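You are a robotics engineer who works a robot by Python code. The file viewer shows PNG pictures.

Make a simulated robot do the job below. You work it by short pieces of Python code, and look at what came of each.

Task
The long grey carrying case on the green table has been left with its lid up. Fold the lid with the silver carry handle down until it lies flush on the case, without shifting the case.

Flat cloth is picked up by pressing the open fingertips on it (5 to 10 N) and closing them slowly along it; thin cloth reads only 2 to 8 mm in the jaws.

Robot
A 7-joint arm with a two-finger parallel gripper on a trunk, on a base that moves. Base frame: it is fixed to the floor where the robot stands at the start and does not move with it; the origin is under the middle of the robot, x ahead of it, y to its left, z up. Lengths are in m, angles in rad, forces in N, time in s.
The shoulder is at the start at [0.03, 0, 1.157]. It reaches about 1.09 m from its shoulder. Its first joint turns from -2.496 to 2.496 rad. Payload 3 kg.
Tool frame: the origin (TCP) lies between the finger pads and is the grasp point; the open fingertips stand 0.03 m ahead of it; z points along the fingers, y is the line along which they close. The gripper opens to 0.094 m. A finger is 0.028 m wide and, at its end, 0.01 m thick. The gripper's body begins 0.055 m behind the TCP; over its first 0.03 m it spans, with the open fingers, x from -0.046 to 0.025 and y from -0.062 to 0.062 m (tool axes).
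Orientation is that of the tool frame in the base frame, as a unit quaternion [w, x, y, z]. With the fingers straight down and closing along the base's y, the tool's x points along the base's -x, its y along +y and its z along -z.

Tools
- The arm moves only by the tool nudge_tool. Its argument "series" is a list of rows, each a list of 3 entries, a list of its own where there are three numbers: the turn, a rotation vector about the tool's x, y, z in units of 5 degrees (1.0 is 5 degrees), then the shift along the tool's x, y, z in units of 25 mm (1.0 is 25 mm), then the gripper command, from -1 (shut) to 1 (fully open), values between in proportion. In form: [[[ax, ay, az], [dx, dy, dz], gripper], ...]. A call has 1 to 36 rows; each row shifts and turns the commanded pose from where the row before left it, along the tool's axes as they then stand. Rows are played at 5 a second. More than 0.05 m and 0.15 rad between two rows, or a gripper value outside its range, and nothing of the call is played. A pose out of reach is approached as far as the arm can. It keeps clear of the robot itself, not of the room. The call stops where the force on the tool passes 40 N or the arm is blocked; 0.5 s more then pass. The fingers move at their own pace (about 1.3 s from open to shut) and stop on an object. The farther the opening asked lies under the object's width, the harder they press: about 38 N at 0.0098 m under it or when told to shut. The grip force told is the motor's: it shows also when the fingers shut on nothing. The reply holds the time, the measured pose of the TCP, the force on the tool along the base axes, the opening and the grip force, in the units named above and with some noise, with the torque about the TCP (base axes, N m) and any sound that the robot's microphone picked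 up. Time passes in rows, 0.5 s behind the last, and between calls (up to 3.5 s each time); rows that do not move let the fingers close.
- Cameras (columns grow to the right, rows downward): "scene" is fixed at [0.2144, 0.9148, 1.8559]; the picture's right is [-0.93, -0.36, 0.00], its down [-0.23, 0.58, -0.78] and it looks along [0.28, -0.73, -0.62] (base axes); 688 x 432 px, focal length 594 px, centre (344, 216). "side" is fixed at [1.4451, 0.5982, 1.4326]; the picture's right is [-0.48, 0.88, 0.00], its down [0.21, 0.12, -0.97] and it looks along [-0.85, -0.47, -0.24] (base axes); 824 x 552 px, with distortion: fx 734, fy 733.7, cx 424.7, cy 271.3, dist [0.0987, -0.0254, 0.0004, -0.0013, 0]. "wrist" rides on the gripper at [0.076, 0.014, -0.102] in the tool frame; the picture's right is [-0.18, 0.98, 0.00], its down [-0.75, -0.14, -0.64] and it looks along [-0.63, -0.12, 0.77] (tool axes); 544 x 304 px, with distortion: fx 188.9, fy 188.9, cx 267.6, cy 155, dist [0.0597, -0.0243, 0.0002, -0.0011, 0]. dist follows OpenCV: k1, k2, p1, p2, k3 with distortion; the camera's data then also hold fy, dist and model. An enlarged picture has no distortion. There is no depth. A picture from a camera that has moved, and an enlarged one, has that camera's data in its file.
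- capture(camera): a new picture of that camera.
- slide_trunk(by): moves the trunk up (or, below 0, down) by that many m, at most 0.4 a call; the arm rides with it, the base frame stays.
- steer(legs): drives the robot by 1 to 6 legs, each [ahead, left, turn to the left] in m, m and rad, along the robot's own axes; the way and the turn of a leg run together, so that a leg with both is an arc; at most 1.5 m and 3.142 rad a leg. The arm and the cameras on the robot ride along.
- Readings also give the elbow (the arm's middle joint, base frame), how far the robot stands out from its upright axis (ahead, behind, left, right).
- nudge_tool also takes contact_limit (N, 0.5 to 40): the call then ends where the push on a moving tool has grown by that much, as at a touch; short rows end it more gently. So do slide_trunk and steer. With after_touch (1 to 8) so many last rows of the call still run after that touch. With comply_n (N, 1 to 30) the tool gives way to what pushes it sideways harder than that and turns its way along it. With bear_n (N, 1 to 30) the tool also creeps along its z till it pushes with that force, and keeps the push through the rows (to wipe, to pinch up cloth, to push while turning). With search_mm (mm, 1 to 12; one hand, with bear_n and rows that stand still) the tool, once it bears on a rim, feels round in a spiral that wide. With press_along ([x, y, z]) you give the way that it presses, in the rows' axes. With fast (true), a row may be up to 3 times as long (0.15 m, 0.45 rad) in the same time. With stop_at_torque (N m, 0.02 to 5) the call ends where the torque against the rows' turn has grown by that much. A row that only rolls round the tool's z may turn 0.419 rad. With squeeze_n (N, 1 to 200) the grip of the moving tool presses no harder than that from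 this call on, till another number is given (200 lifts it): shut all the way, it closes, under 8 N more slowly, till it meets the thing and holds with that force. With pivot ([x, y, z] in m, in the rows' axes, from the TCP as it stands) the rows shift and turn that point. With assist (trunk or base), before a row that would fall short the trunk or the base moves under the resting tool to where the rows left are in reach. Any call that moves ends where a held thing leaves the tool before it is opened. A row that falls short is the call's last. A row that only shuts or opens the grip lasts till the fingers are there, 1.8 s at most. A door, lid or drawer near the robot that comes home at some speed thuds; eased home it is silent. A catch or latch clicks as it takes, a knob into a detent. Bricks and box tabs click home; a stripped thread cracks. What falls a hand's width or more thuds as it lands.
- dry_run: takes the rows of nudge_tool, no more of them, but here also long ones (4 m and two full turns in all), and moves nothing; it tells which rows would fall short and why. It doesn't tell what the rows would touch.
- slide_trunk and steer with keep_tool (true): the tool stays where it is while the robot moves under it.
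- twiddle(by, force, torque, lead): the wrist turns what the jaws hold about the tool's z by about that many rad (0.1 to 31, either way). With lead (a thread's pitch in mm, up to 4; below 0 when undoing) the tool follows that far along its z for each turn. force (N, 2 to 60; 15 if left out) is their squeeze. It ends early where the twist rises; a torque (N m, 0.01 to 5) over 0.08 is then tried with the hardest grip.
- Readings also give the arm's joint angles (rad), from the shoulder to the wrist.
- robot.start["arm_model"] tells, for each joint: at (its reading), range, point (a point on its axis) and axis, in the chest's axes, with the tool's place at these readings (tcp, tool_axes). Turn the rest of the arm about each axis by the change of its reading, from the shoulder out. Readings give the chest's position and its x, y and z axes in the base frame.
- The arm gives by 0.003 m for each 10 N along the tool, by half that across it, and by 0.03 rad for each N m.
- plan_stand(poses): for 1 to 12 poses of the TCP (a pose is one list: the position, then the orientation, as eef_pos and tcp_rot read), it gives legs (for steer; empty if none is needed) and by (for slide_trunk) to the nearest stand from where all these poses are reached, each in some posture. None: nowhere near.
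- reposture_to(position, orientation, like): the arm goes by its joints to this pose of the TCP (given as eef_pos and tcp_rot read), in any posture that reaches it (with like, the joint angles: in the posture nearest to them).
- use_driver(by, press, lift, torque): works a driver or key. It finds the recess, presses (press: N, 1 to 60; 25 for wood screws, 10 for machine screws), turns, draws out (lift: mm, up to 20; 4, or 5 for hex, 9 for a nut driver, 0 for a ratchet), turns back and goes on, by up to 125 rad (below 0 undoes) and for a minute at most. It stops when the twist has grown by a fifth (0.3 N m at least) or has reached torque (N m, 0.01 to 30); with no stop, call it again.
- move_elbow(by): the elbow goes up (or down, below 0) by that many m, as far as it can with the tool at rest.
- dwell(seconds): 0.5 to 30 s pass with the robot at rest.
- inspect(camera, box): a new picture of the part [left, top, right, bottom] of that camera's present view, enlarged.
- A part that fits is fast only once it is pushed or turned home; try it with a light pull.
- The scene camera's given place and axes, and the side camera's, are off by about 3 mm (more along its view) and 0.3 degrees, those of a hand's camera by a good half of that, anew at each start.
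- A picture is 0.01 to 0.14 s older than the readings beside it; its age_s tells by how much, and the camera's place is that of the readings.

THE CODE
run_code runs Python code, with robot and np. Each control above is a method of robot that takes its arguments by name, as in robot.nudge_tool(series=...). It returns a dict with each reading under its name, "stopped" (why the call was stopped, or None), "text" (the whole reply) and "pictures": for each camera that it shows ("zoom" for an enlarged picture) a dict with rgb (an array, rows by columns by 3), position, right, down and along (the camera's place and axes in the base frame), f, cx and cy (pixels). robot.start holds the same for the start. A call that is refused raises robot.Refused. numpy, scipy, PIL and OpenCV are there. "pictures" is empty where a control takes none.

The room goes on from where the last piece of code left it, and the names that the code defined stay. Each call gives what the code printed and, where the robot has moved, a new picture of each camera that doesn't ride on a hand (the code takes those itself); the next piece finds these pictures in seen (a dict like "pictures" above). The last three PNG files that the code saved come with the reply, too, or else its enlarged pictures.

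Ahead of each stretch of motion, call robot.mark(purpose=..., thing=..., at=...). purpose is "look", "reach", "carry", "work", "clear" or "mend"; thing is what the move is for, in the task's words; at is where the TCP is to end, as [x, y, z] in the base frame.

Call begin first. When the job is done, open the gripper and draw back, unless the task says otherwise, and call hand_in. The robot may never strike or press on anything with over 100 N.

Request:
begin()

```text
The code runs in /workdir/runs/start0.
t: 0.0
eef_pos: [0.5594, -0.1042, 1.2859]
tcp_rot: [-0.001, 0.0, 1.0, 0.001]
contact_force: [-0.5, 0.6, 0.3]
torque: [0.01, -0.01, 0.0]
grip_width: 0.0942
finger_force: 0.0
joint angles: [0.035, 0.183, 0.131, 0.311, -0.229, 0.445, -0.12]
elbow: [0.3452, -0.0772, 1.6178]
trunk travel left (down, up): [-0.249, 0.141]
robot x, y, heading: [-0.0014, 0.0008, 0.001]
stands out: [0.617, 0.265, 0.235, 0.235]
chest position: [0.0035, -0.0014, 1.2411]
chest axes: [[1.0, 0.0, -0.0024], [0.0, 1.0, 0.0001], [0.0024, -0.0001, 1.0]]
at 0 s; pictures: scene, side
```

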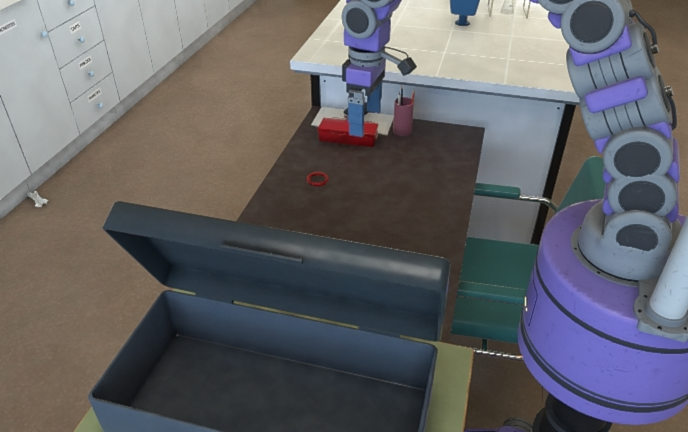

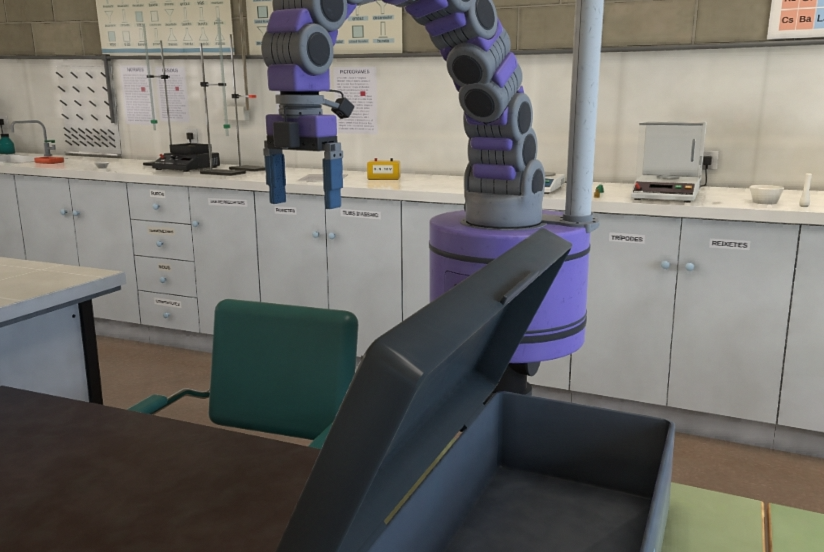

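```python
from PIL import Image
import cv2
print(robot.start.keys())
print(robot.start['arm_model'])
for k,v in robot.start['pictures'].items():
    print(k,{a:b for a,b in v.items() if a!='rgb'})
r=robot.capture(camera='wrist')
w0=r['pictures']['wrist']
print({a:b for a,b in w0.items() if a!='rgb'})
Image.fromarray(w0['rgb']).resize((1088,608),Image.LANCZOS).save('w0.png')
s0=robot.start['pictures']['scene']; d0=robot.start['pictures']['side']
Image.fromarray(s0['rgb']).resize((1376,864),Image.LANCZOS).save('s0.png')
Image.fromarray(d0['rgb']).resize((1648,1104),Image.LANCZOS).save('d0.png')
```

```text
dict_keys(['stopped', 'text', 't', 'eef_pos', 'tcp_rot', 'contact_force', 'torque', 'grip_width', 'finger_force', 'joint angles', 'elbow', 'trunk travel left (down, up)', 'robot x, y, heading', 'stands out', 'chest position', 'chest axes', 'pictures', 'arm_model'])
{'at': [0.03508, 0.18291, 0.13073, 0.31137, -0.22829, 0.44541, -0.12008], 'range': [[-2.46091, 2.46091], [-0.41888, 0.64577], [-0.62832, 0.62832], [-0.29671, 0.64577], [-2.86234, 2.86234], [-0.68068, 0.68068], [-3.00197, 3.00197]], 'point': [[0.0273, 0.0001, -0.0841], [0.0635, -0.0012, 0.1317], [0.1337, -0.0125, 0.2477], [0.3452, -0.0791, 0.3767], [0.4111, -0.0871, 0.3611], [0.5521, -0.104, 0.2431], [0.5523, -0.104, 0.1831]], 'axis': [[0.0024, -0.0001, -1.0], [0.1051, 2.9982, 0.0], [1.7077, -0.0599, -1.0394], [0.6722, 3.843, 0.883], [0.9665, -0.1165, -0.2288], [0.3593, 2.9784, 0.0012], [0.0036, 0.0, -1.0]], 'slides': [False, False, False, False, False, False, False], 'tcp': [0.5528, -0.104, 0.0481], 'tool_axes': [[-1.0, -0.0001, -0.0036], [-0.0001, 1.0, 0.0], [0.0036, 0.0, -1.0]]}
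scene {'position': array([0.2144, 0.9148, 1.8559]), 'right': array([-0.9317, -0.3632,  0.    ]), 'down': array([-0.2251,  0.5775, -0.7847]), 'along': array([ 0.285 , -0.7311, -0.6199]), 'f': 593.5, 'cx': 344.0, 'cy': 216.0, 'age_s': 0.02}
wrist {'position': array([ 0.4823, -0.0898,  1.3881]), 'right': array([ 1.851e-01,  9.827e-01, -2.000e-04]), 'down': array([ 0.7541, -0.142 ,  0.6412]), 'along': array([ 0.6301, -0.1188, -0.7673]), 'f': 188.9, 'cx': 267.6, 'cy': 155.0, 'fy': 188.9, 'dist': array([ 0.0597, -0.0243,  0.0002, -0.0011,  0.    ]), 'model': 'radial', 'age_s': 0.041}
side {'position': array([1.4451, 0.5982, 1.4326]), 'right': array([-0.484 ,  0.8751,  0.    ]), 'down': array([ 0.2087,  0.1154, -0.9712]), 'along': array([-0.8498, -0.4701, -0.2385]), 'f': 734.0, 'cx': 424.7, 'cy': 271.3, 'fy': 733.7, 'dist': array([ 0.0987, -0.0254,  0.0004, -0.0013,  0.    ]), 'model': 'radial', 'age_s': 0.021}
{'position': array([ 0.4823, -0.0898,  1.3881]), 'right': array([ 1.851e-01,  9.827e-01, -2.000e-04]), 'down': array([ 0.7541, -0.142 ,  0.6412]), 'along': array([ 0.6301, -0.1188, -0.7673]), 'f': 188.9, 'cx': 267.6, 'cy': 155.0, 'fy': 188.9, 'dist': array([ 0.0597, -0.0243,  0.0002, -0.0011,  0.    ]), 'model': 'radial', 'age_s': 0.041}
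at 0 s; pictures: w0.png, s0.png, d0.png
```

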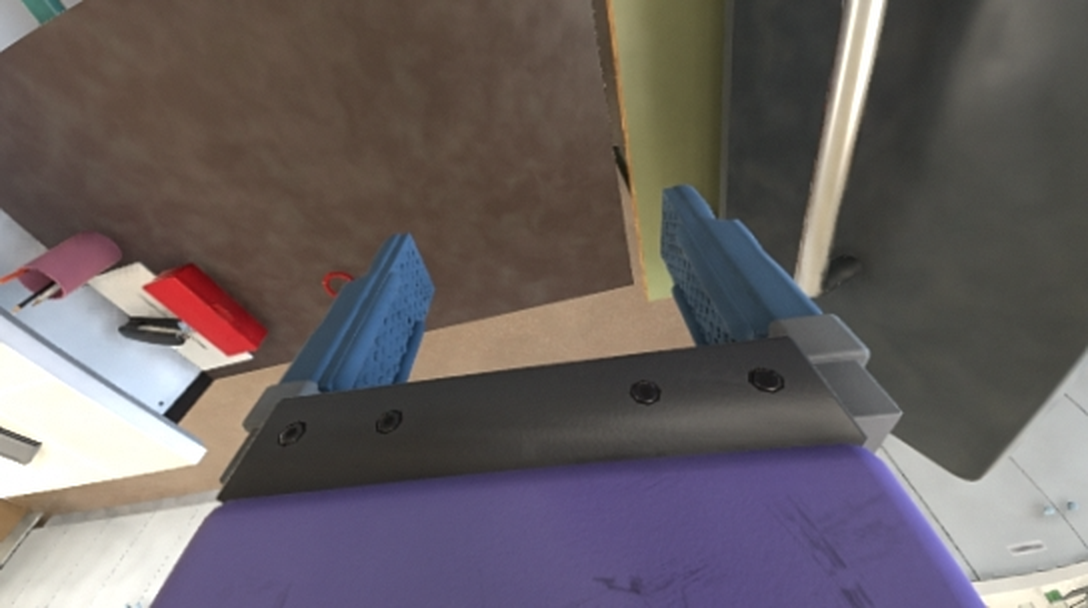

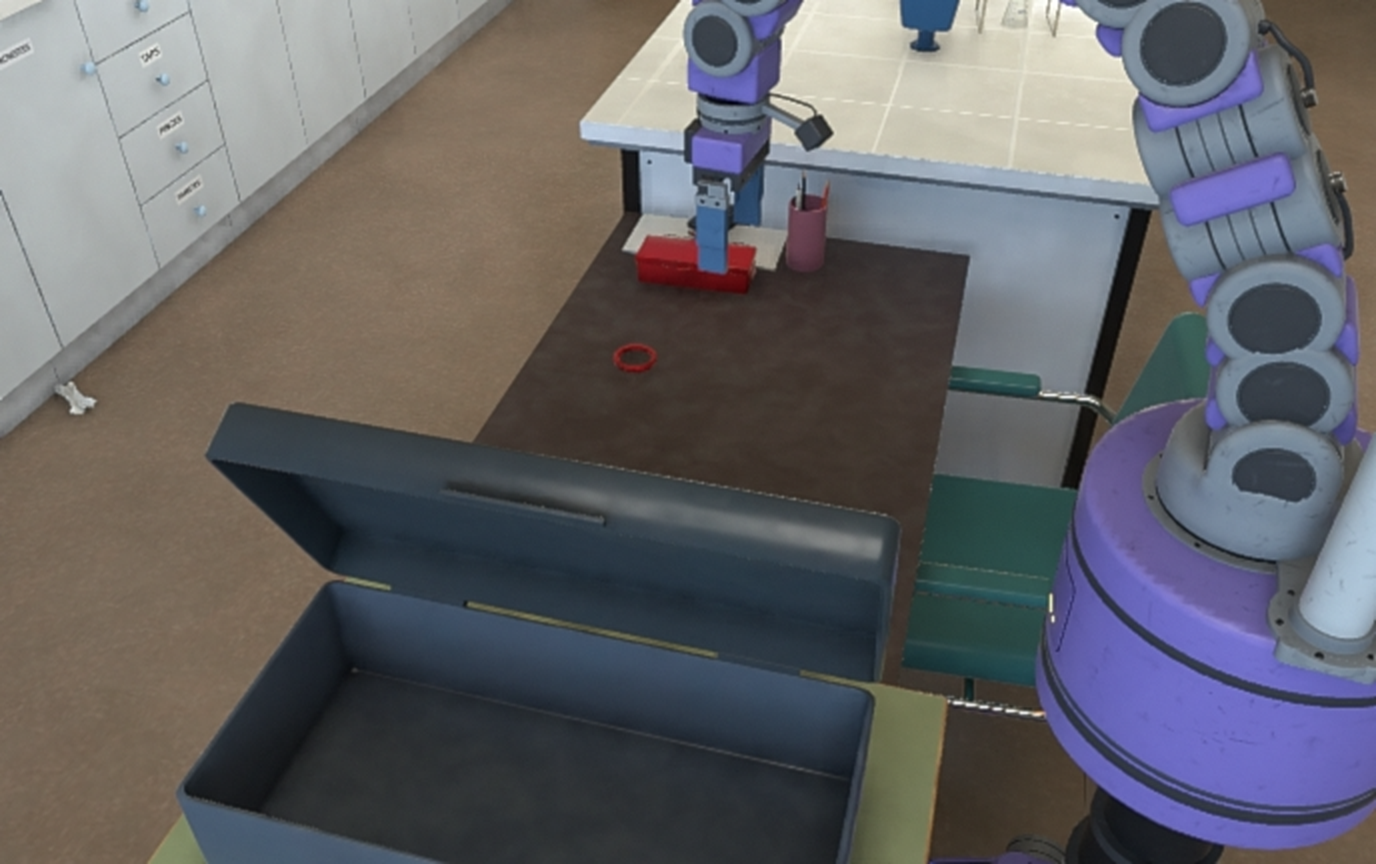

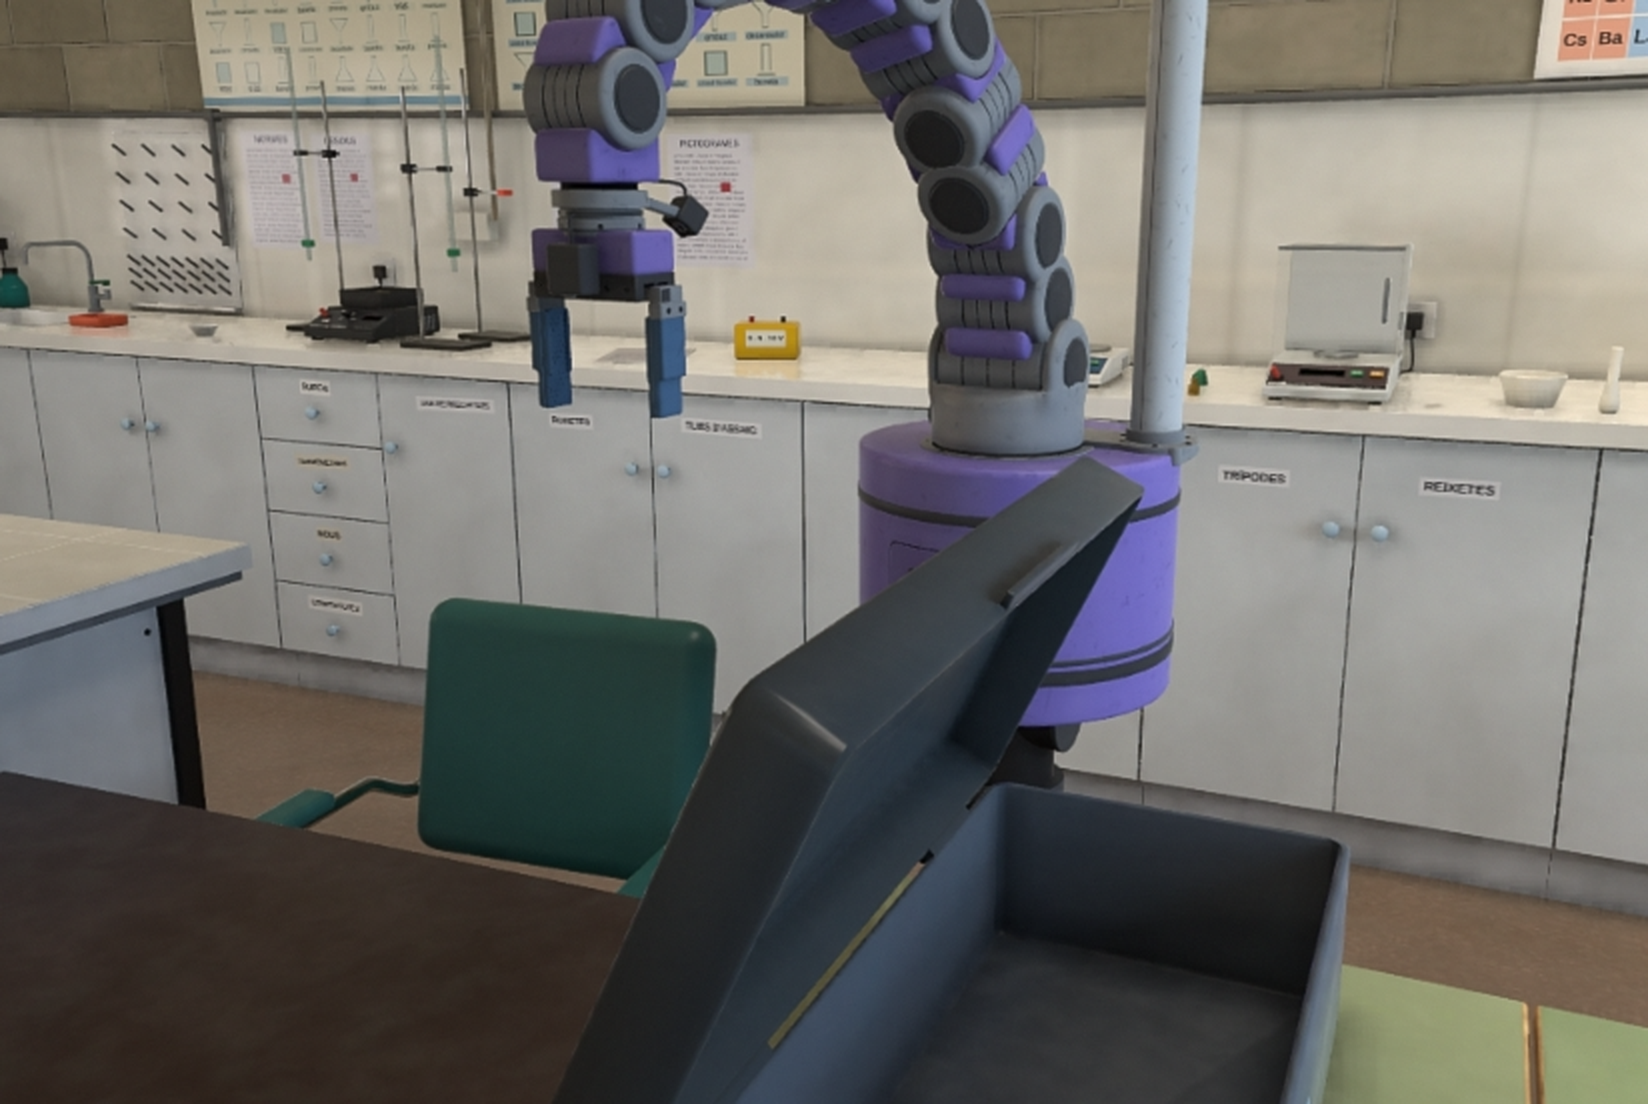

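```python
Z={}
def insp(name,cam,box,gamma=0.6):
    r=robot.inspect(camera=cam,box=box)
    p=r['pictures']['zoom']; Z[name]=p
    im=(255*(p['rgb']/255.)**gamma).astype(np.uint8)
    Image.fromarray(im).save(name+'.png')
    print(name,p['rgb'].shape,{a:b for a,b in p.items() if a!='rgb'})
    return p
insp('sA','scene',[70,180,270,432])
insp('sB','scene',[330,230,530,432])
insp('sC','scene',[180,200,400,350])
```

```text
sA (432, 688, 3) {'position': array([0.2144, 0.9148, 1.8559]), 'right': array([-0.9317, -0.3632,  0.    ]), 'down': array([-0.2251,  0.5775, -0.7847]), 'along': array([ 0.285 , -0.7311, -0.6199]), 'f': 1017.4, 'cx': 589.7, 'cy': 61.7, 'age_s': 0.02}
sB (432, 688, 3) {'position': array([0.2144, 0.9148, 1.8559]), 'right': array([-0.9317, -0.3632,  0.    ]), 'down': array([-0.2251,  0.5775, -0.7847]), 'along': array([ 0.285 , -0.7311, -0.6199]), 'f': 1269.2, 'cx': 160.1, 'cy': -29.9, 'age_s': 0.02}
sC (432, 688, 3) {'position': array([0.2144, 0.9148, 1.8559]), 'right': array([-0.9317, -0.3632,  0.    ]), 'down': array([-0.2251,  0.5775, -0.7847]), 'along': array([ 0.285 , -0.7311, -0.6199]), 'f': 1709.2, 'cx': 499.5, 'cy': 46.1, 'age_s': 0.02}
at 0 s; pictures: sA.png, sB.png, sC.png
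```

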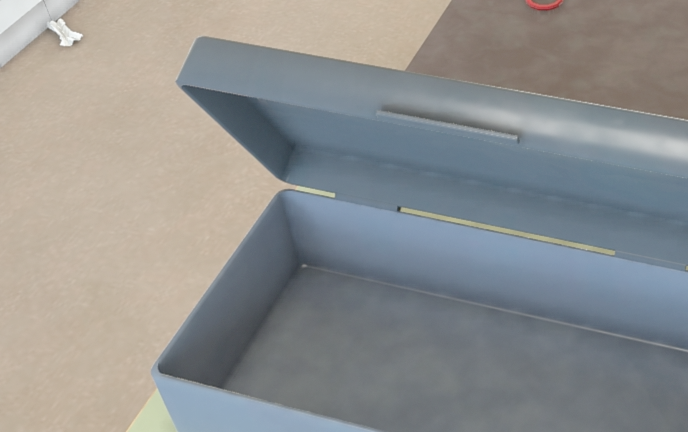

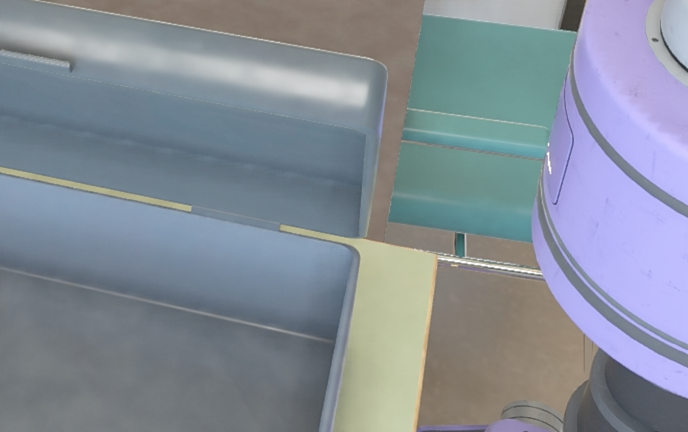

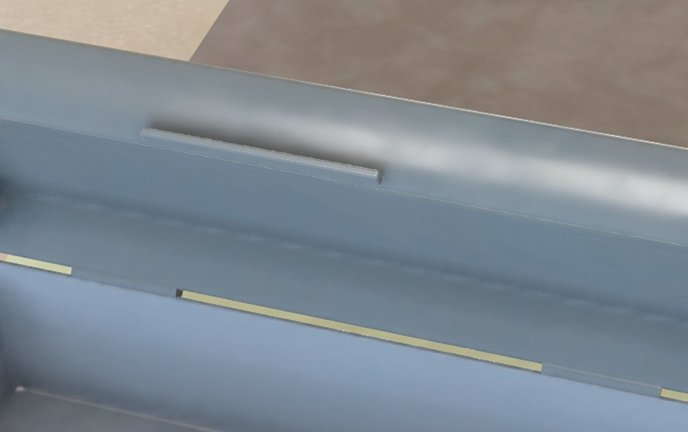

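```python
insp('dA','side',[440,210,700,450])
insp('dB','side',[270,300,520,552])
insp('dC','side',[560,380,824,552])
```

```text
dA (549, 824, 3) {'position': array([1.4451, 0.5982, 1.4326]), 'right': array([-0.484 ,  0.8751,  0.    ]), 'down': array([ 0.2087,  0.1154, -0.9712]), 'along': array([-0.8498, -0.4701, -0.2385]), 'f': 1687.1, 'cx': 81.7, 'cy': 140.8, 'age_s': 0.021}
dB (549, 824, 3) {'position': array([1.4451, 0.5982, 1.4326]), 'right': array([-0.484 ,  0.8751,  0.    ]), 'down': array([ 0.2087,  0.1154, -0.9712]), 'along': array([-0.8498, -0.4701, -0.2385]), 'f': 1624.0, 'cx': 476.9, 'cy': -63.3, 'age_s': 0.021}
dC (549, 824, 3) {'position': array([1.4451, 0.5982, 1.4326]), 'right': array([-0.484 ,  0.8751,  0.    ]), 'down': array([ 0.2087,  0.1154, -0.9712]), 'along': array([-0.8498, -0.4701, -0.2385]), 'f': 2361.5, 'cx': -428.9, 'cy': -340.2, 'age_s': 0.021}
at 0 s; pictures: dA.png, dB.png, dC.png
```

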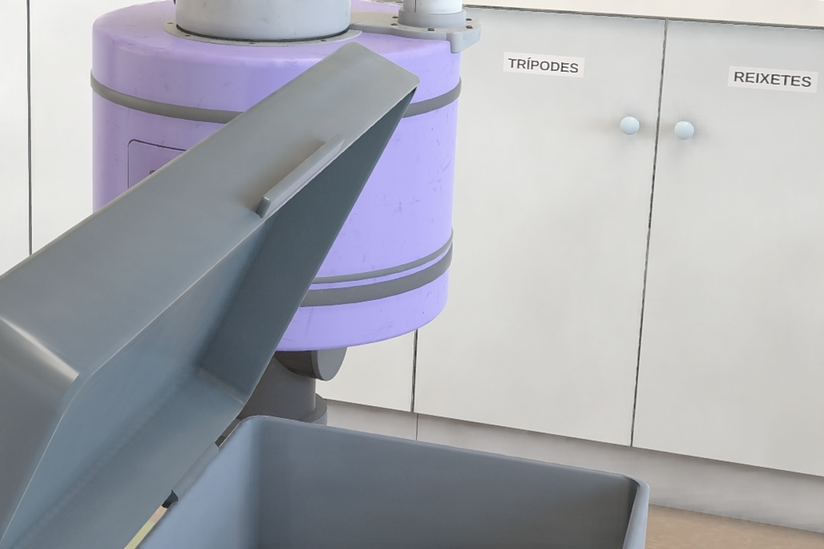

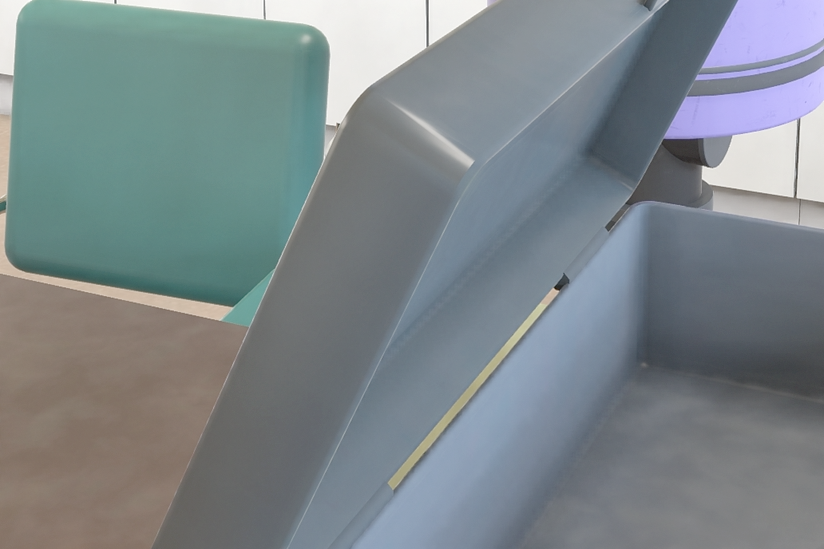

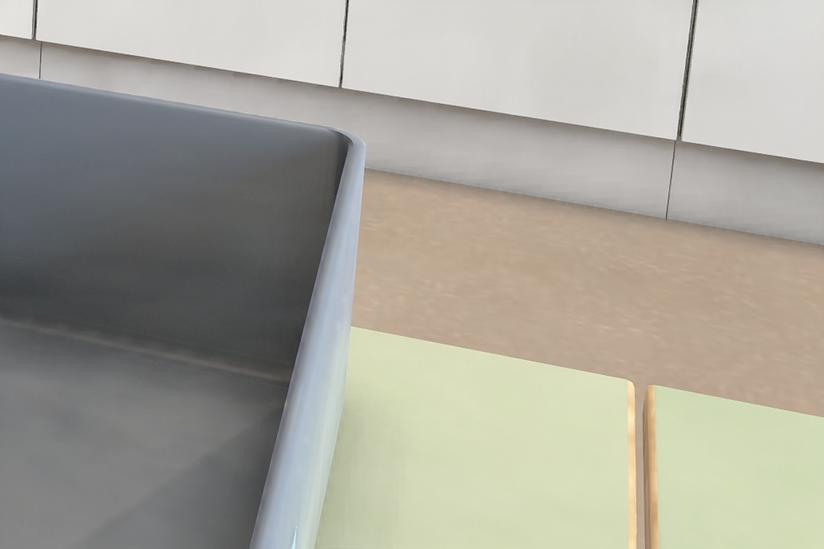

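```python
def ray(p,uv):
    u,v=uv
    fx=p['f']; fy=p.get('fy',fx)
    if 'dist' in p:
        K=np.array([[fx,0,p['cx']],[0,fy,p['cy']],[0,0,1.]])
        x,y=cv2.undistortPoints(np.array([[[u,v]]],float),K,np.array(p['dist'],float))[0,0]
    else:
        x,y=(u-p['cx'])/fx,(v-p['cy'])/fy
    d=x*np.array(p['right'])+y*np.array(p['down'])+np.array(p['along'])
    return np.array(p['position']),d/np.linalg.norm(d)
def tri(*obs):
    A=np.zeros((3,3));b=np.zeros(3);R=[]
    for p,uv in obs:
        o,d=ray(p,uv);M=np.eye(3)-np.outer(d,d);A+=M;b+=M@o;R.append((o,M))
    X=np.linalg.solve(A,b)
    return X,[round(float(np.linalg.norm(M@(X-o))),4) for o,M in R]
def proj(p,X):
    X=np.atleast_2d(X)-np.array(p['position'])
    c=np.stack([X@p['right'],X@p['down'],X@p['along']],1)
    fx=p['f']; fy=p.get('fy',fx)
    K=np.array([[fx,0,p['cx']],[0,fy,p['cy']],[0,0,1.]])
    return cv2.projectPoints(c,np.zeros(3),np.zeros(3),K,np.array(p.get('dist',np.zeros(5)),float))[0][:,0]
def onz(p,uv,z):
    o,d=ray(p,uv);return o+d*(z-o[2])/d[2]
np.set_printoptions(precision=4,suppress=True)
print('lid far rim corner',tri((Z['sA'],(179,83)),(Z['dB'],(472,164))))
print('lid far top corner',tri((Z['sA'],(199,38)),(Z['dB'],(368,92))))
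print('lid near rim corner',tri((Z['sB'],(377,135)),(Z['dA'],(419,81))))
print('lid near top corner',tri((Z['sB'],(383,63)),(Z['dA'],(355,42))))
print('case near hinge corner',tri((Z['sB'],(356,248)),(Z['dA'],(249,417))))
print('tab near',tri((Z['sC'],(378,172)),(Z['dA'],(342,138))))
print('tab far',tri((Z['sC'],(144,131)),(Z['dA'],(266,199))))
print('hinge near, near end',tri((Z['sB'],(280,227)),(Z['dB'],(608,229))))
print('hinge near, far end',tri((Z['sB'],(192,208)),(Z['dB'],(566,278))))
print('hinge far, near end',tri((Z['sC'],(177,293)),(Z['dB'],(391,486))))
print('inside floor near corner',tri((Z['sB'],(334,342)),(Z['dB'],(643,365))))
```

```text
lid far rim corner (array([0.9108, 0.3042, 1.1848]), [0.0052, 0.0052])
lid far top corner (array([0.9154, 0.2576, 1.2091]), [0.0047, 0.0047])
lid near rim corner (array([0.3046, 0.2431, 1.186 ]), [0.0037, 0.0037])
lid near top corner (array([0.3145, 0.1968, 1.2127]), [0.0022, 0.0022])
case near hinge corner (array([0.3238, 0.1268, 0.9151]), [0.0022, 0.0022])
tab near (array([0.5391, 0.2708, 1.1995]), [0.0015, 0.0015])
tab far (array([0.6827, 0.2851, 1.1988]), [0.0033, 0.0033])
hinge near, near end (array([0.3964, 0.1337, 0.9219]), [0.0025, 0.0025])
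hinge near, far end (array([0.4828, 0.1401, 0.9195]), [0.0024, 0.0024])
hinge far, near end (array([0.7637, 0.1694, 0.9178]), [0.0035, 0.0035])
inside floor near corner (array([0.3304, 0.1372, 0.7785]), [0.0017, 0.0017])
at 0 s; pictures: none, as the robot has not moved
```

```python
print('front near rim',onz(Z['dC'],(362,138),0.915), onz(Z['dA'],(647,482),0.915))
print('front far rim',onz(Z['sA'],(152,373),0.915))
print('back far rim',onz(Z['sA'],(281,190),0.915))
print('table',onz(Z['sB'],(437,255),0.772),onz(Z['sB'],(418,430),0.772),onz(Z['dC'],(630,381),0.772),onz(Z['dC'],(355,327),0.772), onz(w0,(324,150),0.772))
insp('wA','wrist',[330,0,544,150],0.7)
insp('wB','wrist',[330,100,544,260],0.7)
```

```text
front near rim [0.2918 0.4154 0.915 ] [0.291  0.4155 0.915 ]
front far rim [0.8894 0.4792 0.915 ]
back far rim [0.9203 0.1974 0.915 ]
table [ 0.2569 -0.0121  0.772 ] [0.2313 0.2008 0.772 ] [0.2068 0.5458 0.772 ] [0.2196 0.4089 0.772 ] [1.0049 0.0494 0.772 ]
wA (307, 544, 3) {'position': array([ 0.4823, -0.0898,  1.3881]), 'right': array([ 0.1851,  0.9827, -0.0002]), 'down': array([ 0.7541, -0.142 ,  0.6412]), 'along': array([ 0.6301, -0.1188, -0.7673]), 'f': 360.8, 'cx': -48.2, 'cy': 316.5, 'age_s': 0.041}
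wB (307, 544, 3) {'position': array([ 0.4823, -0.0898,  1.3881]), 'right': array([ 0.1851,  0.9827, -0.0002]), 'down': array([ 0.7541, -0.142 ,  0.6412]), 'along': array([ 0.6301, -0.1188, -0.7673]), 'f': 362.9, 'cx': -51.6, 'cy': 104.6, 'age_s': 0.041}
at 0 s; pictures: wA.png, wB.png
```

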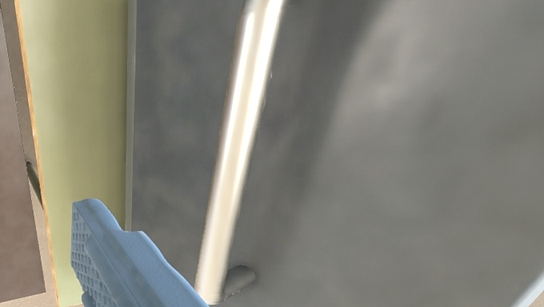

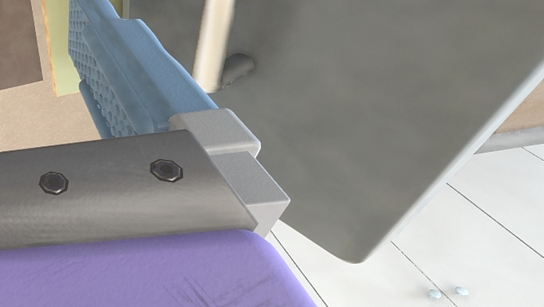

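```python
from scipy.spatial.transform import Rotation as Rot
yaw=np.radians(5.9)
ea=np.array([np.cos(yaw),np.sin(yaw),0]); eb=np.array([-np.sin(yaw),np.cos(yaw),0]); ez=np.array([0,0,1.])
def loc(X): return np.array([X@ea,X@eb,X[2]])
pts={'lid far rim':[0.9108, 0.3042, 1.1848],'lid far top':[0.9154, 0.2576, 1.2091],'lid near rim':[0.3046, 0.2431, 1.186 ],'lid near top':[0.3145, 0.1968, 1.2127],'case near hinge':[0.3238, 0.1268, 0.9151],'tab n':[0.5391, 0.2708, 1.1995],'tab f':[0.6827, 0.2851, 1.1988],'h1':[0.3964, 0.1337, 0.9219],'h2':[0.4828, 0.1401, 0.9195],'h3':[0.7637, 0.1694, 0.9178],'fn':[0.2918,0.4154,0.915],'ff':[0.8894,0.4792,0.915]}
for k,v in pts.items(): print(k,loc(np.array(v)))
print('3 cams far top',tri((Z['sA'],(199,38)),(Z['dB'],(368,92)),(Z['wB'],(357,263))))
# rays in wrist view as angles in the (b,z) plane
def ang(p,uv):
    o,d=ray(p,uv); return np.degrees(np.arctan2(d[2],d@eb)), (d@ea)/np.hypot(d[2],d@eb)
print('cam',loc(w0['position']))
for n,p,uv in [('bar L','wA',(246,2)),('bar R','wA',(285,2)),('bar L','wA',(220,150)),('bar R','wA',(254,150)),('bar L','wA',(197,275)),('bar R','wA',(226,275)),('bar end','wB',(206,92)),('post base','wB',(246,62)),('lid back edge','wA',(136,5)),('lid back edge','wA',(132,220)),('back edge2','wA',(128,5)),('back edge2','wA',(125,220)),('lid front edge','wB',(540,76)),('lid front edge','wB',(380,246))]:
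    print(n,ang(Z[p],uv))
```

```text
lid far rim [0.9372 0.209  1.1848]
lid far top [0.937  0.1621 1.2091]
lid near rim [0.328  0.2105 1.186 ]
lid near top [0.3331 0.1634 1.2127]
case near hinge [0.3351 0.0928 0.9151]
tab n [0.5641 0.214  1.1995]
tab f [0.7084 0.2134 1.1988]
h1 [0.408  0.0922 0.9219]
h2 [0.4946 0.0897 0.9195]
h3 [0.7771 0.09   0.9178]
fn [0.333  0.3832 0.915 ]
ff [0.9339 0.3852 0.915 ]
3 cams far top (array([0.9161, 0.2562, 1.2078]), [0.0048, 0.0051, 0.0021])
cam [ 0.4705 -0.1389  1.3881]
bar L (np.float64(-59.24422291191409), np.float64(0.1334192953246313))
bar R (np.float64(-56.05261805080016), np.float64(0.14806584554401792))
bar L (np.float64(-59.33507376567886), np.float64(0.3940144557472567))
bar R (np.float64(-55.86832557312123), np.float64(0.40007569728114595))
bar L (np.float64(-59.59616670523906), np.float64(0.7420463773256626))
bar R (np.float64(-55.84873140889102), np.float64(0.734534003219096))
bar end (np.float64(-57.401327010775056), np.float64(0.844286293753557))
post base (np.float64(-53.27432848538623), np.float64(0.7247600003873311))
lid back edge (np.float64(-69.44816305827295), np.float64(0.08868310614744694))
lid back edge (np.float64(-69.3270381517595), np.float64(0.5582788912801645))
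back edge2 (np.float64(-70.26051953592487), np.float64(0.08464110128998645))
back edge2 (np.float64(-70.32675774499835), np.float64(0.5563235457929293))
lid front edge (np.float64(-30.359207981693), np.float64(0.6309789274163856))
lid front edge (np.float64(-30.70502177786512), np.float64(1.2232766633942251))
at 0 s; pictures: none, as the robot has not moved
```

```python
def q2R(q): return Rot.from_quat([q[1],q[2],q[3],q[0]])
def R2q(R): x,y,z,w=R.as_quat(); return [float(w),float(x),float(y),float(z)]
def W(a,b,z): return a*ea+b*eb+z*ez
Rdown=Rot.from_matrix(np.stack([-ea,eb,-ez],1))
def Rt(deg): return Rot.from_rotvec(ea*np.radians(deg))*Rdown
HB,HZ=0.086,0.919
def lidpt(a,u,n,th):
    t=np.radians(th); return W(a,HB+u*np.cos(t)-n*np.sin(t),HZ+u*np.sin(t)+n*np.cos(t))
def rows_from(p,R,poses):
    rows=[]
    for p2,R2,g in poses:
        rv=(R.inv()*R2).as_rotvec(); d=R.inv().apply(p2-p)
        rows.append([(np.degrees(rv)/5).tolist(),(d/0.025).tolist(),float(g)])
        p,R=p2,R2
    return rows
p0=np.array(robot.start['eef_pos']); R0=q2R(robot.start['tcp_rot'])
for a in (0.635,0.58):
  for off in (0,-10,-20):
    poses=[(lidpt(a,0.15,0.19,65),Rt(65+off),0.5),(lidpt(a,0.15,0.115,65),Rt(65+off),0.5)]
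    poses+=[(lidpt(a,0.15,0.115,t),Rt(t+off),-1) for t in np.linspace(65,0,14)[1:]]
    r=robot.dry_run(series=rows_from(p0,R0,poses))
    print(a,off,r['text'])
```

```text
0.635 0 every row is in reach
0.635 -10 every row is in reach
0.635 -20 every row is in reach
0.58 0 every row is in reach
0.58 -10 every row is in reach
0.58 -20 every row is in reach
at 0 s; pictures: scene, side
```

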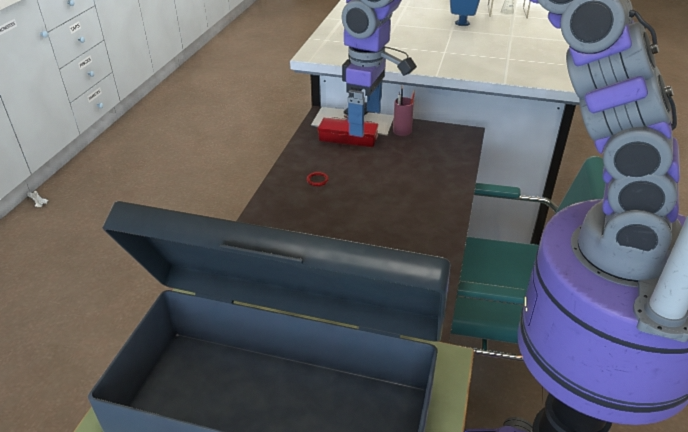

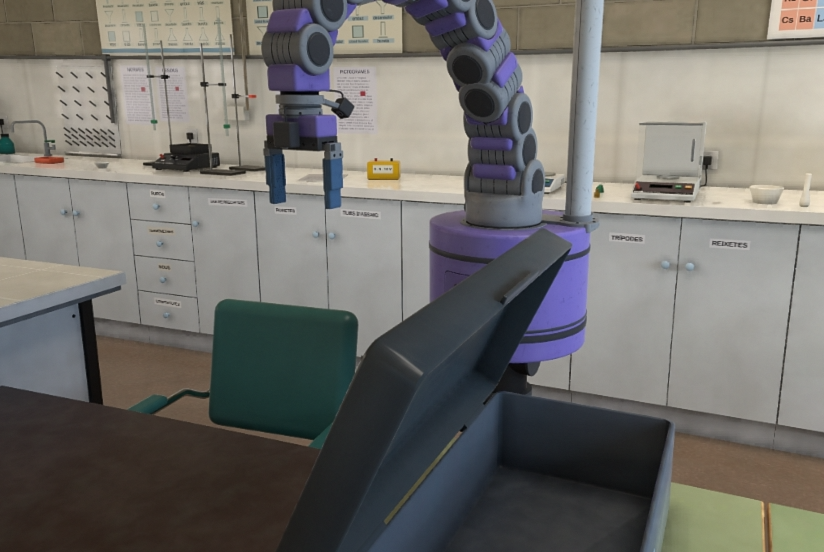

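```python
from scipy.spatial.transform import Slerp
def seg(p,R,p2,R2,n,g0,g1=None):
    g1=g0 if g1 is None else g1
    sl=Slerp([0,1],Rot.concatenate([R,R2])); out=[]
    for t in np.linspace(0,1,n+1)[1:]:
        s=t*t*(3-2*t); out.append((p+(p2-p)*s,sl(s),g0+(g1-g0)*s))
    return out
pre=lidpt(0.635,0.15,0.195,65); Rpre=Rt(65)
rows=rows_from(p0,R0,seg(p0,R0,pre,Rpre,15,1))
print(robot.dry_run(series=rows)['text'])
robot.mark(purpose='reach',thing='silver carry handle of the lid',at=lidpt(0.635,0.15,0.115,65).tolist())
r=robot.nudge_tool(series=rows); print(r['text']); print(pre,R2q(Rpre), r['pictures'].keys())
w1=robot.capture(camera='wrist')['pictures']['wrist']
Image.fromarray(w1['rgb']).resize((1088,608),Image.LANCZOS).save('w1.png')
```

```text
every row is in reach
t: 4.1
eef_pos: [0.6347, 0.0392, 1.139]
tcp_rot: [-0.028, -0.042, 0.843, 0.535]
contact_force: [0.3, 0.1, -0.6]
torque: [0.02, -0.01, 0.0]
grip_width: 0.0942
finger_force: 0.0
joint angles: [-0.098, 0.431, 0.332, 0.171, 0.723, 0.606, -0.672]
elbow: [0.4686, -0.1399, 1.3748]
joints allow a turn about the tool's z of: [3.665, -2.269]
trunk travel left (down, up): [-0.249, 0.141]
robot x, y, heading: [-0.0014, 0.0008, 0.001]
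stands out: [0.721, 0.265, 0.235, 0.256]
chest position: [0.0032, -0.0011, 1.2406]
chest axes: [[1.0, -0.0001, -0.003], [0.0001, 1.0, 0.0002], [0.003, -0.0002, 1.0]]
[0.6344 0.0381 1.1374] [-0.027651838369100203, -0.04340469186876063, 0.8422738055965693, 0.5365875930027264] dict_keys([])
at 4 s; pictures: scene, side, w1.png
```

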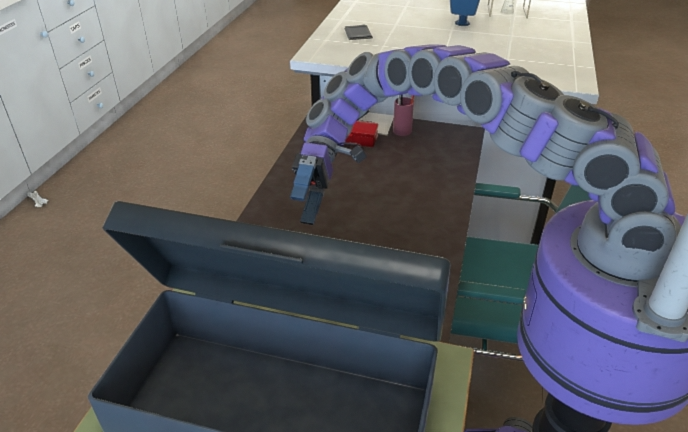

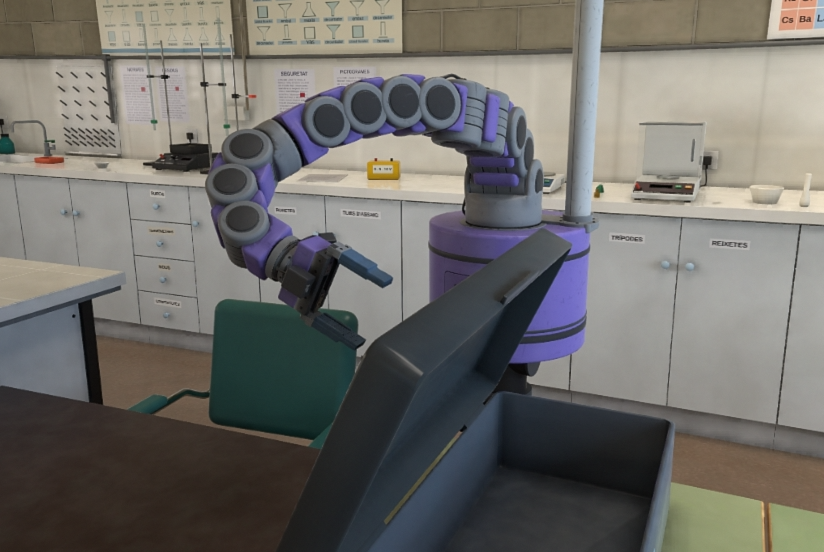

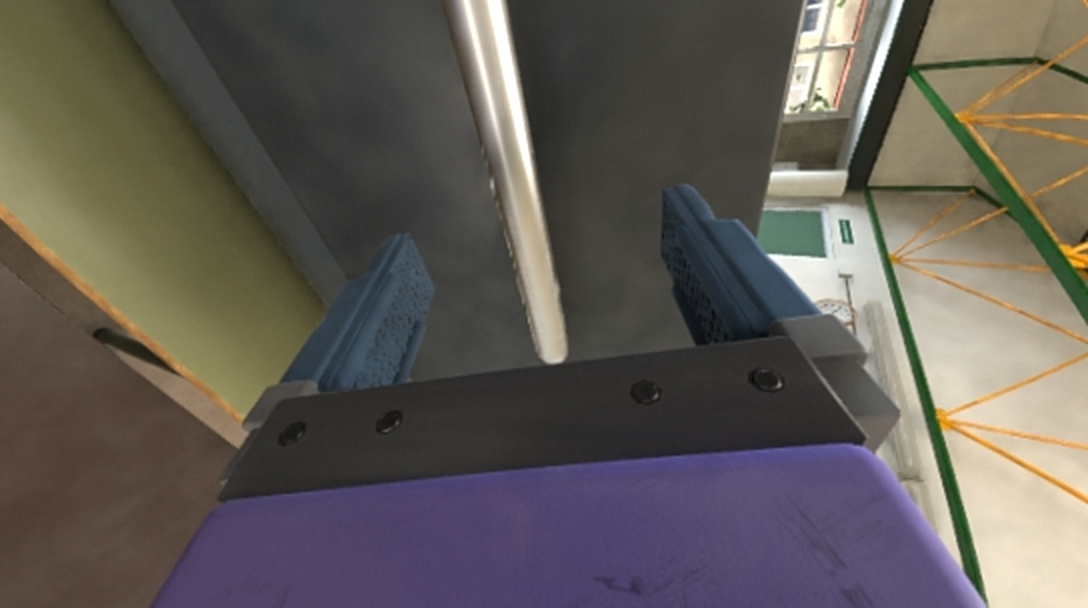

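```python
insp('wC','wrist',[150,0,400,190],0.7)
insp('wD','wrist',[40,0,260,160],0.7)
insp('wE','wrist',[300,0,480,130],0.7)
```

```text
wC (307, 544, 3) {'position': array([ 0.5663, -0.0549,  1.195 ]), 'right': array([0.1428, 0.435 , 0.8891]), 'down': array([ 0.8145, -0.5619,  0.1441]), 'along': array([ 0.5623,  0.7036, -0.4345]), 'f': 312.4, 'cx': 259.9, 'cy': 249.3, 'age_s': 0.021}
wD (307, 544, 3) {'position': array([ 0.5663, -0.0549,  1.195 ]), 'right': array([0.1428, 0.435 , 0.8891]), 'down': array([ 0.8145, -0.5619,  0.1441]), 'along': array([ 0.5623,  0.7036, -0.4345]), 'f': 370.6, 'cx': 496.9, 'cy': 297.3, 'age_s': 0.021}
wE (307, 544, 3) {'position': array([ 0.5663, -0.0549,  1.195 ]), 'right': array([0.1428, 0.435 , 0.8891]), 'down': array([ 0.8145, -0.5619,  0.1441]), 'along': array([ 0.5623,  0.7036, -0.4345]), 'f': 456.6, 'cx': -17.3, 'cy': 365.7, 'age_s': 0.021}
at 4 s; pictures: wC.png, wD.png, wE.png
```

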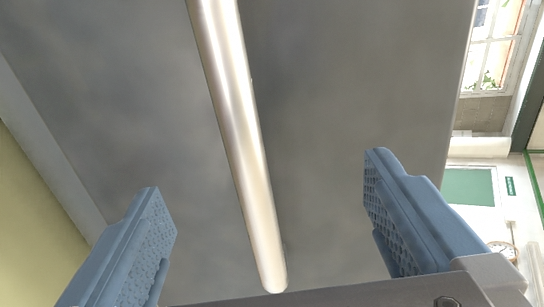

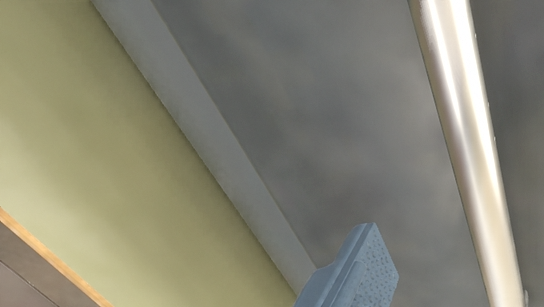

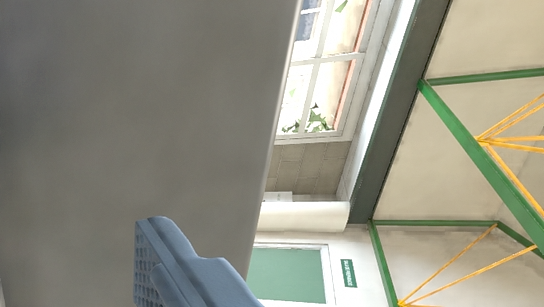

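```python
c0=loc(w0['position']);c1=loc(w1['position']);print(c0,c1)
for n,p,uv in [('bar L','wC',(185,2)),('bar R','wC',(236,2)),('bar L','wC',(226,150)),('bar R','wC',(264,150)),('bar L','wC',(259,270)),('bar R','wC',(286,270)),('bar end','wC',(276,292)),('lid back','wD',(124,1)),('lid back','wD',(315,266)),('case bottom','wD',(91,1)),('case bottom','wD',(295,293)),('lid front','wE',(302,2)),('lid front','wE',(248,268))]:
    print(n,ang(Z[p],uv))
def isect(a0,a1):
    d0=np.array([np.cos(np.radians(a0)),np.sin(np.radians(a0))]);d1=np.array([np.cos(np.radians(a1)),np.sin(np.radians(a1))])
    t=np.linalg.solve(np.stack([d0,-d1],1),c1[1:]-c0[1:]);return c0[1:]+t[0]*d0,t
print(loc(tri((Z['wB'],(206,88)),(Z['wC'],(275,287)))[0]),tri((Z['wB'],(206,88)),(Z['wC'],(275,287)))[1])
```

```text
[ 0.4705 -0.1389  1.3881] [ 0.5577 -0.1128  1.195 ]
bar L (np.float64(-35.94459219223284), np.float64(-0.0067513246383584915))
bar R (np.float64(-28.8595219508484), np.float64(0.017008283297950864))
bar L (np.float64(-35.75743012889237), np.float64(0.37709815809870967))
bar R (np.float64(-28.81737984101681), np.float64(0.4062090338372194))
bar L (np.float64(-35.54821706295962), np.float64(0.9260643130879271))
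bar R (np.float64(-28.931487104551852), np.float64(0.9616848154017883))
bar end (np.float64(-32.653537511464464), np.float64(1.0881084989276038))
lid back (np.float64(-63.02060350606469), np.float64(-0.09739356269398051))
lid back (np.float64(-60.91640343883543), np.float64(0.4714945661837678))
case bottom (np.float64(-65.3834052177403), np.float64(-0.10411528036905772))
case bottom (np.float64(-65.38263153045136), np.float64(0.514696460860812))
lid front (np.float64(2.8683808717194577), np.float64(0.11249824853853675))
lid front (np.float64(2.8702536403226513), np.float64(0.5657253817383626))
[0.7633 0.0511 1.09  ] [0.0003, 0.0003]
at 4 s; pictures: none, as the robot has not moved
```

```python
bar,t=isect(-57.65,-32.3);print('bar',bar,t,'diam',t[1]*np.radians(6.9),t[0]*np.radians(3.45))
fr,_=isect(-30.5,2.87);bk,_=isect(-69.4,-60.9);cb,_=isect(-70.3,-65.38)
print('front',fr,'back',bk,'case bottom',cb)
d=fr-bk;print(np.linalg.norm(d),np.degrees(np.arctan2(d[1],d[0])))
u=d/np.linalg.norm(d);n=np.array([-u[1],u[0]]);print('bar rel back',(bar-bk)@u,(bar-bk)@n)
# overlay
def overlay(p,th,name,HBZ=(0.086,0.919),D=0.30,T=0.056,a0=0.329,a1=0.941,scale=1):
    im=(255*(p['rgb']/255.)**0.6).astype(np.uint8).copy()
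    im=cv2.resize(im,None,fx=scale,fy=scale,interpolation=cv2.INTER_CUBIC)
    def L(A,B,c):
        P=proj(p,np.linspace(A,B,20));P=(P+0.5)*scale-0.5
        cv2.polylines(im,[np.round(P*16).astype(np.int32)],False,c,1,cv2.LINE_AA,4)
    def lp(a,u,n,th):
        t=np.radians(th); return W(a,HBZ[0]+u*np.cos(t)-n*np.sin(t),HBZ[1]+u*np.sin(t)+n*np.cos(t))
    for n_,t_,c in ((0,th,(255,0,0)),(T,th,(255,255,0)),(0,0,(0,255,0))):
        C=[lp(a0,0,n_,t_),lp(a1,0,n_,t_),lp(a1,D,n_,t_),lp(a0,D,n_,t_)]
        for i in range(4):L(C[i],C[(i+1)%4],c)
    Image.fromarray(im).save(name)
overlay(seen['side'],65,'o1.png',scale=2);overlay(seen['scene'],65,'o2.png',scale=2)
insp('dH','side',[430,360,560,450],0.5)
```

```text
bar [0.0477 1.0935] [0.3487 0.1899] diam 0.02286586438588656 0.020995041598584865
front [0.1653 1.2089] back [0.0304 0.9377] case bottom [0.0841 0.7653]
0.3029254880634359 63.56578827337181
bar rel back 0.14724859807168564 0.0539145019321624
dH (549, 824, 3) {'position': array([1.4451, 0.5982, 1.4326]), 'right': array([-0.484 ,  0.8751,  0.    ]), 'down': array([ 0.2087,  0.1154, -0.9712]), 'along': array([-0.8498, -0.4701, -0.2385]), 'f': 4513.8, 'cx': -18.9, 'cy': -543.4, 'age_s': 0.035}
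at 4 s; pictures: o1.png, o2.png, dH.png
```

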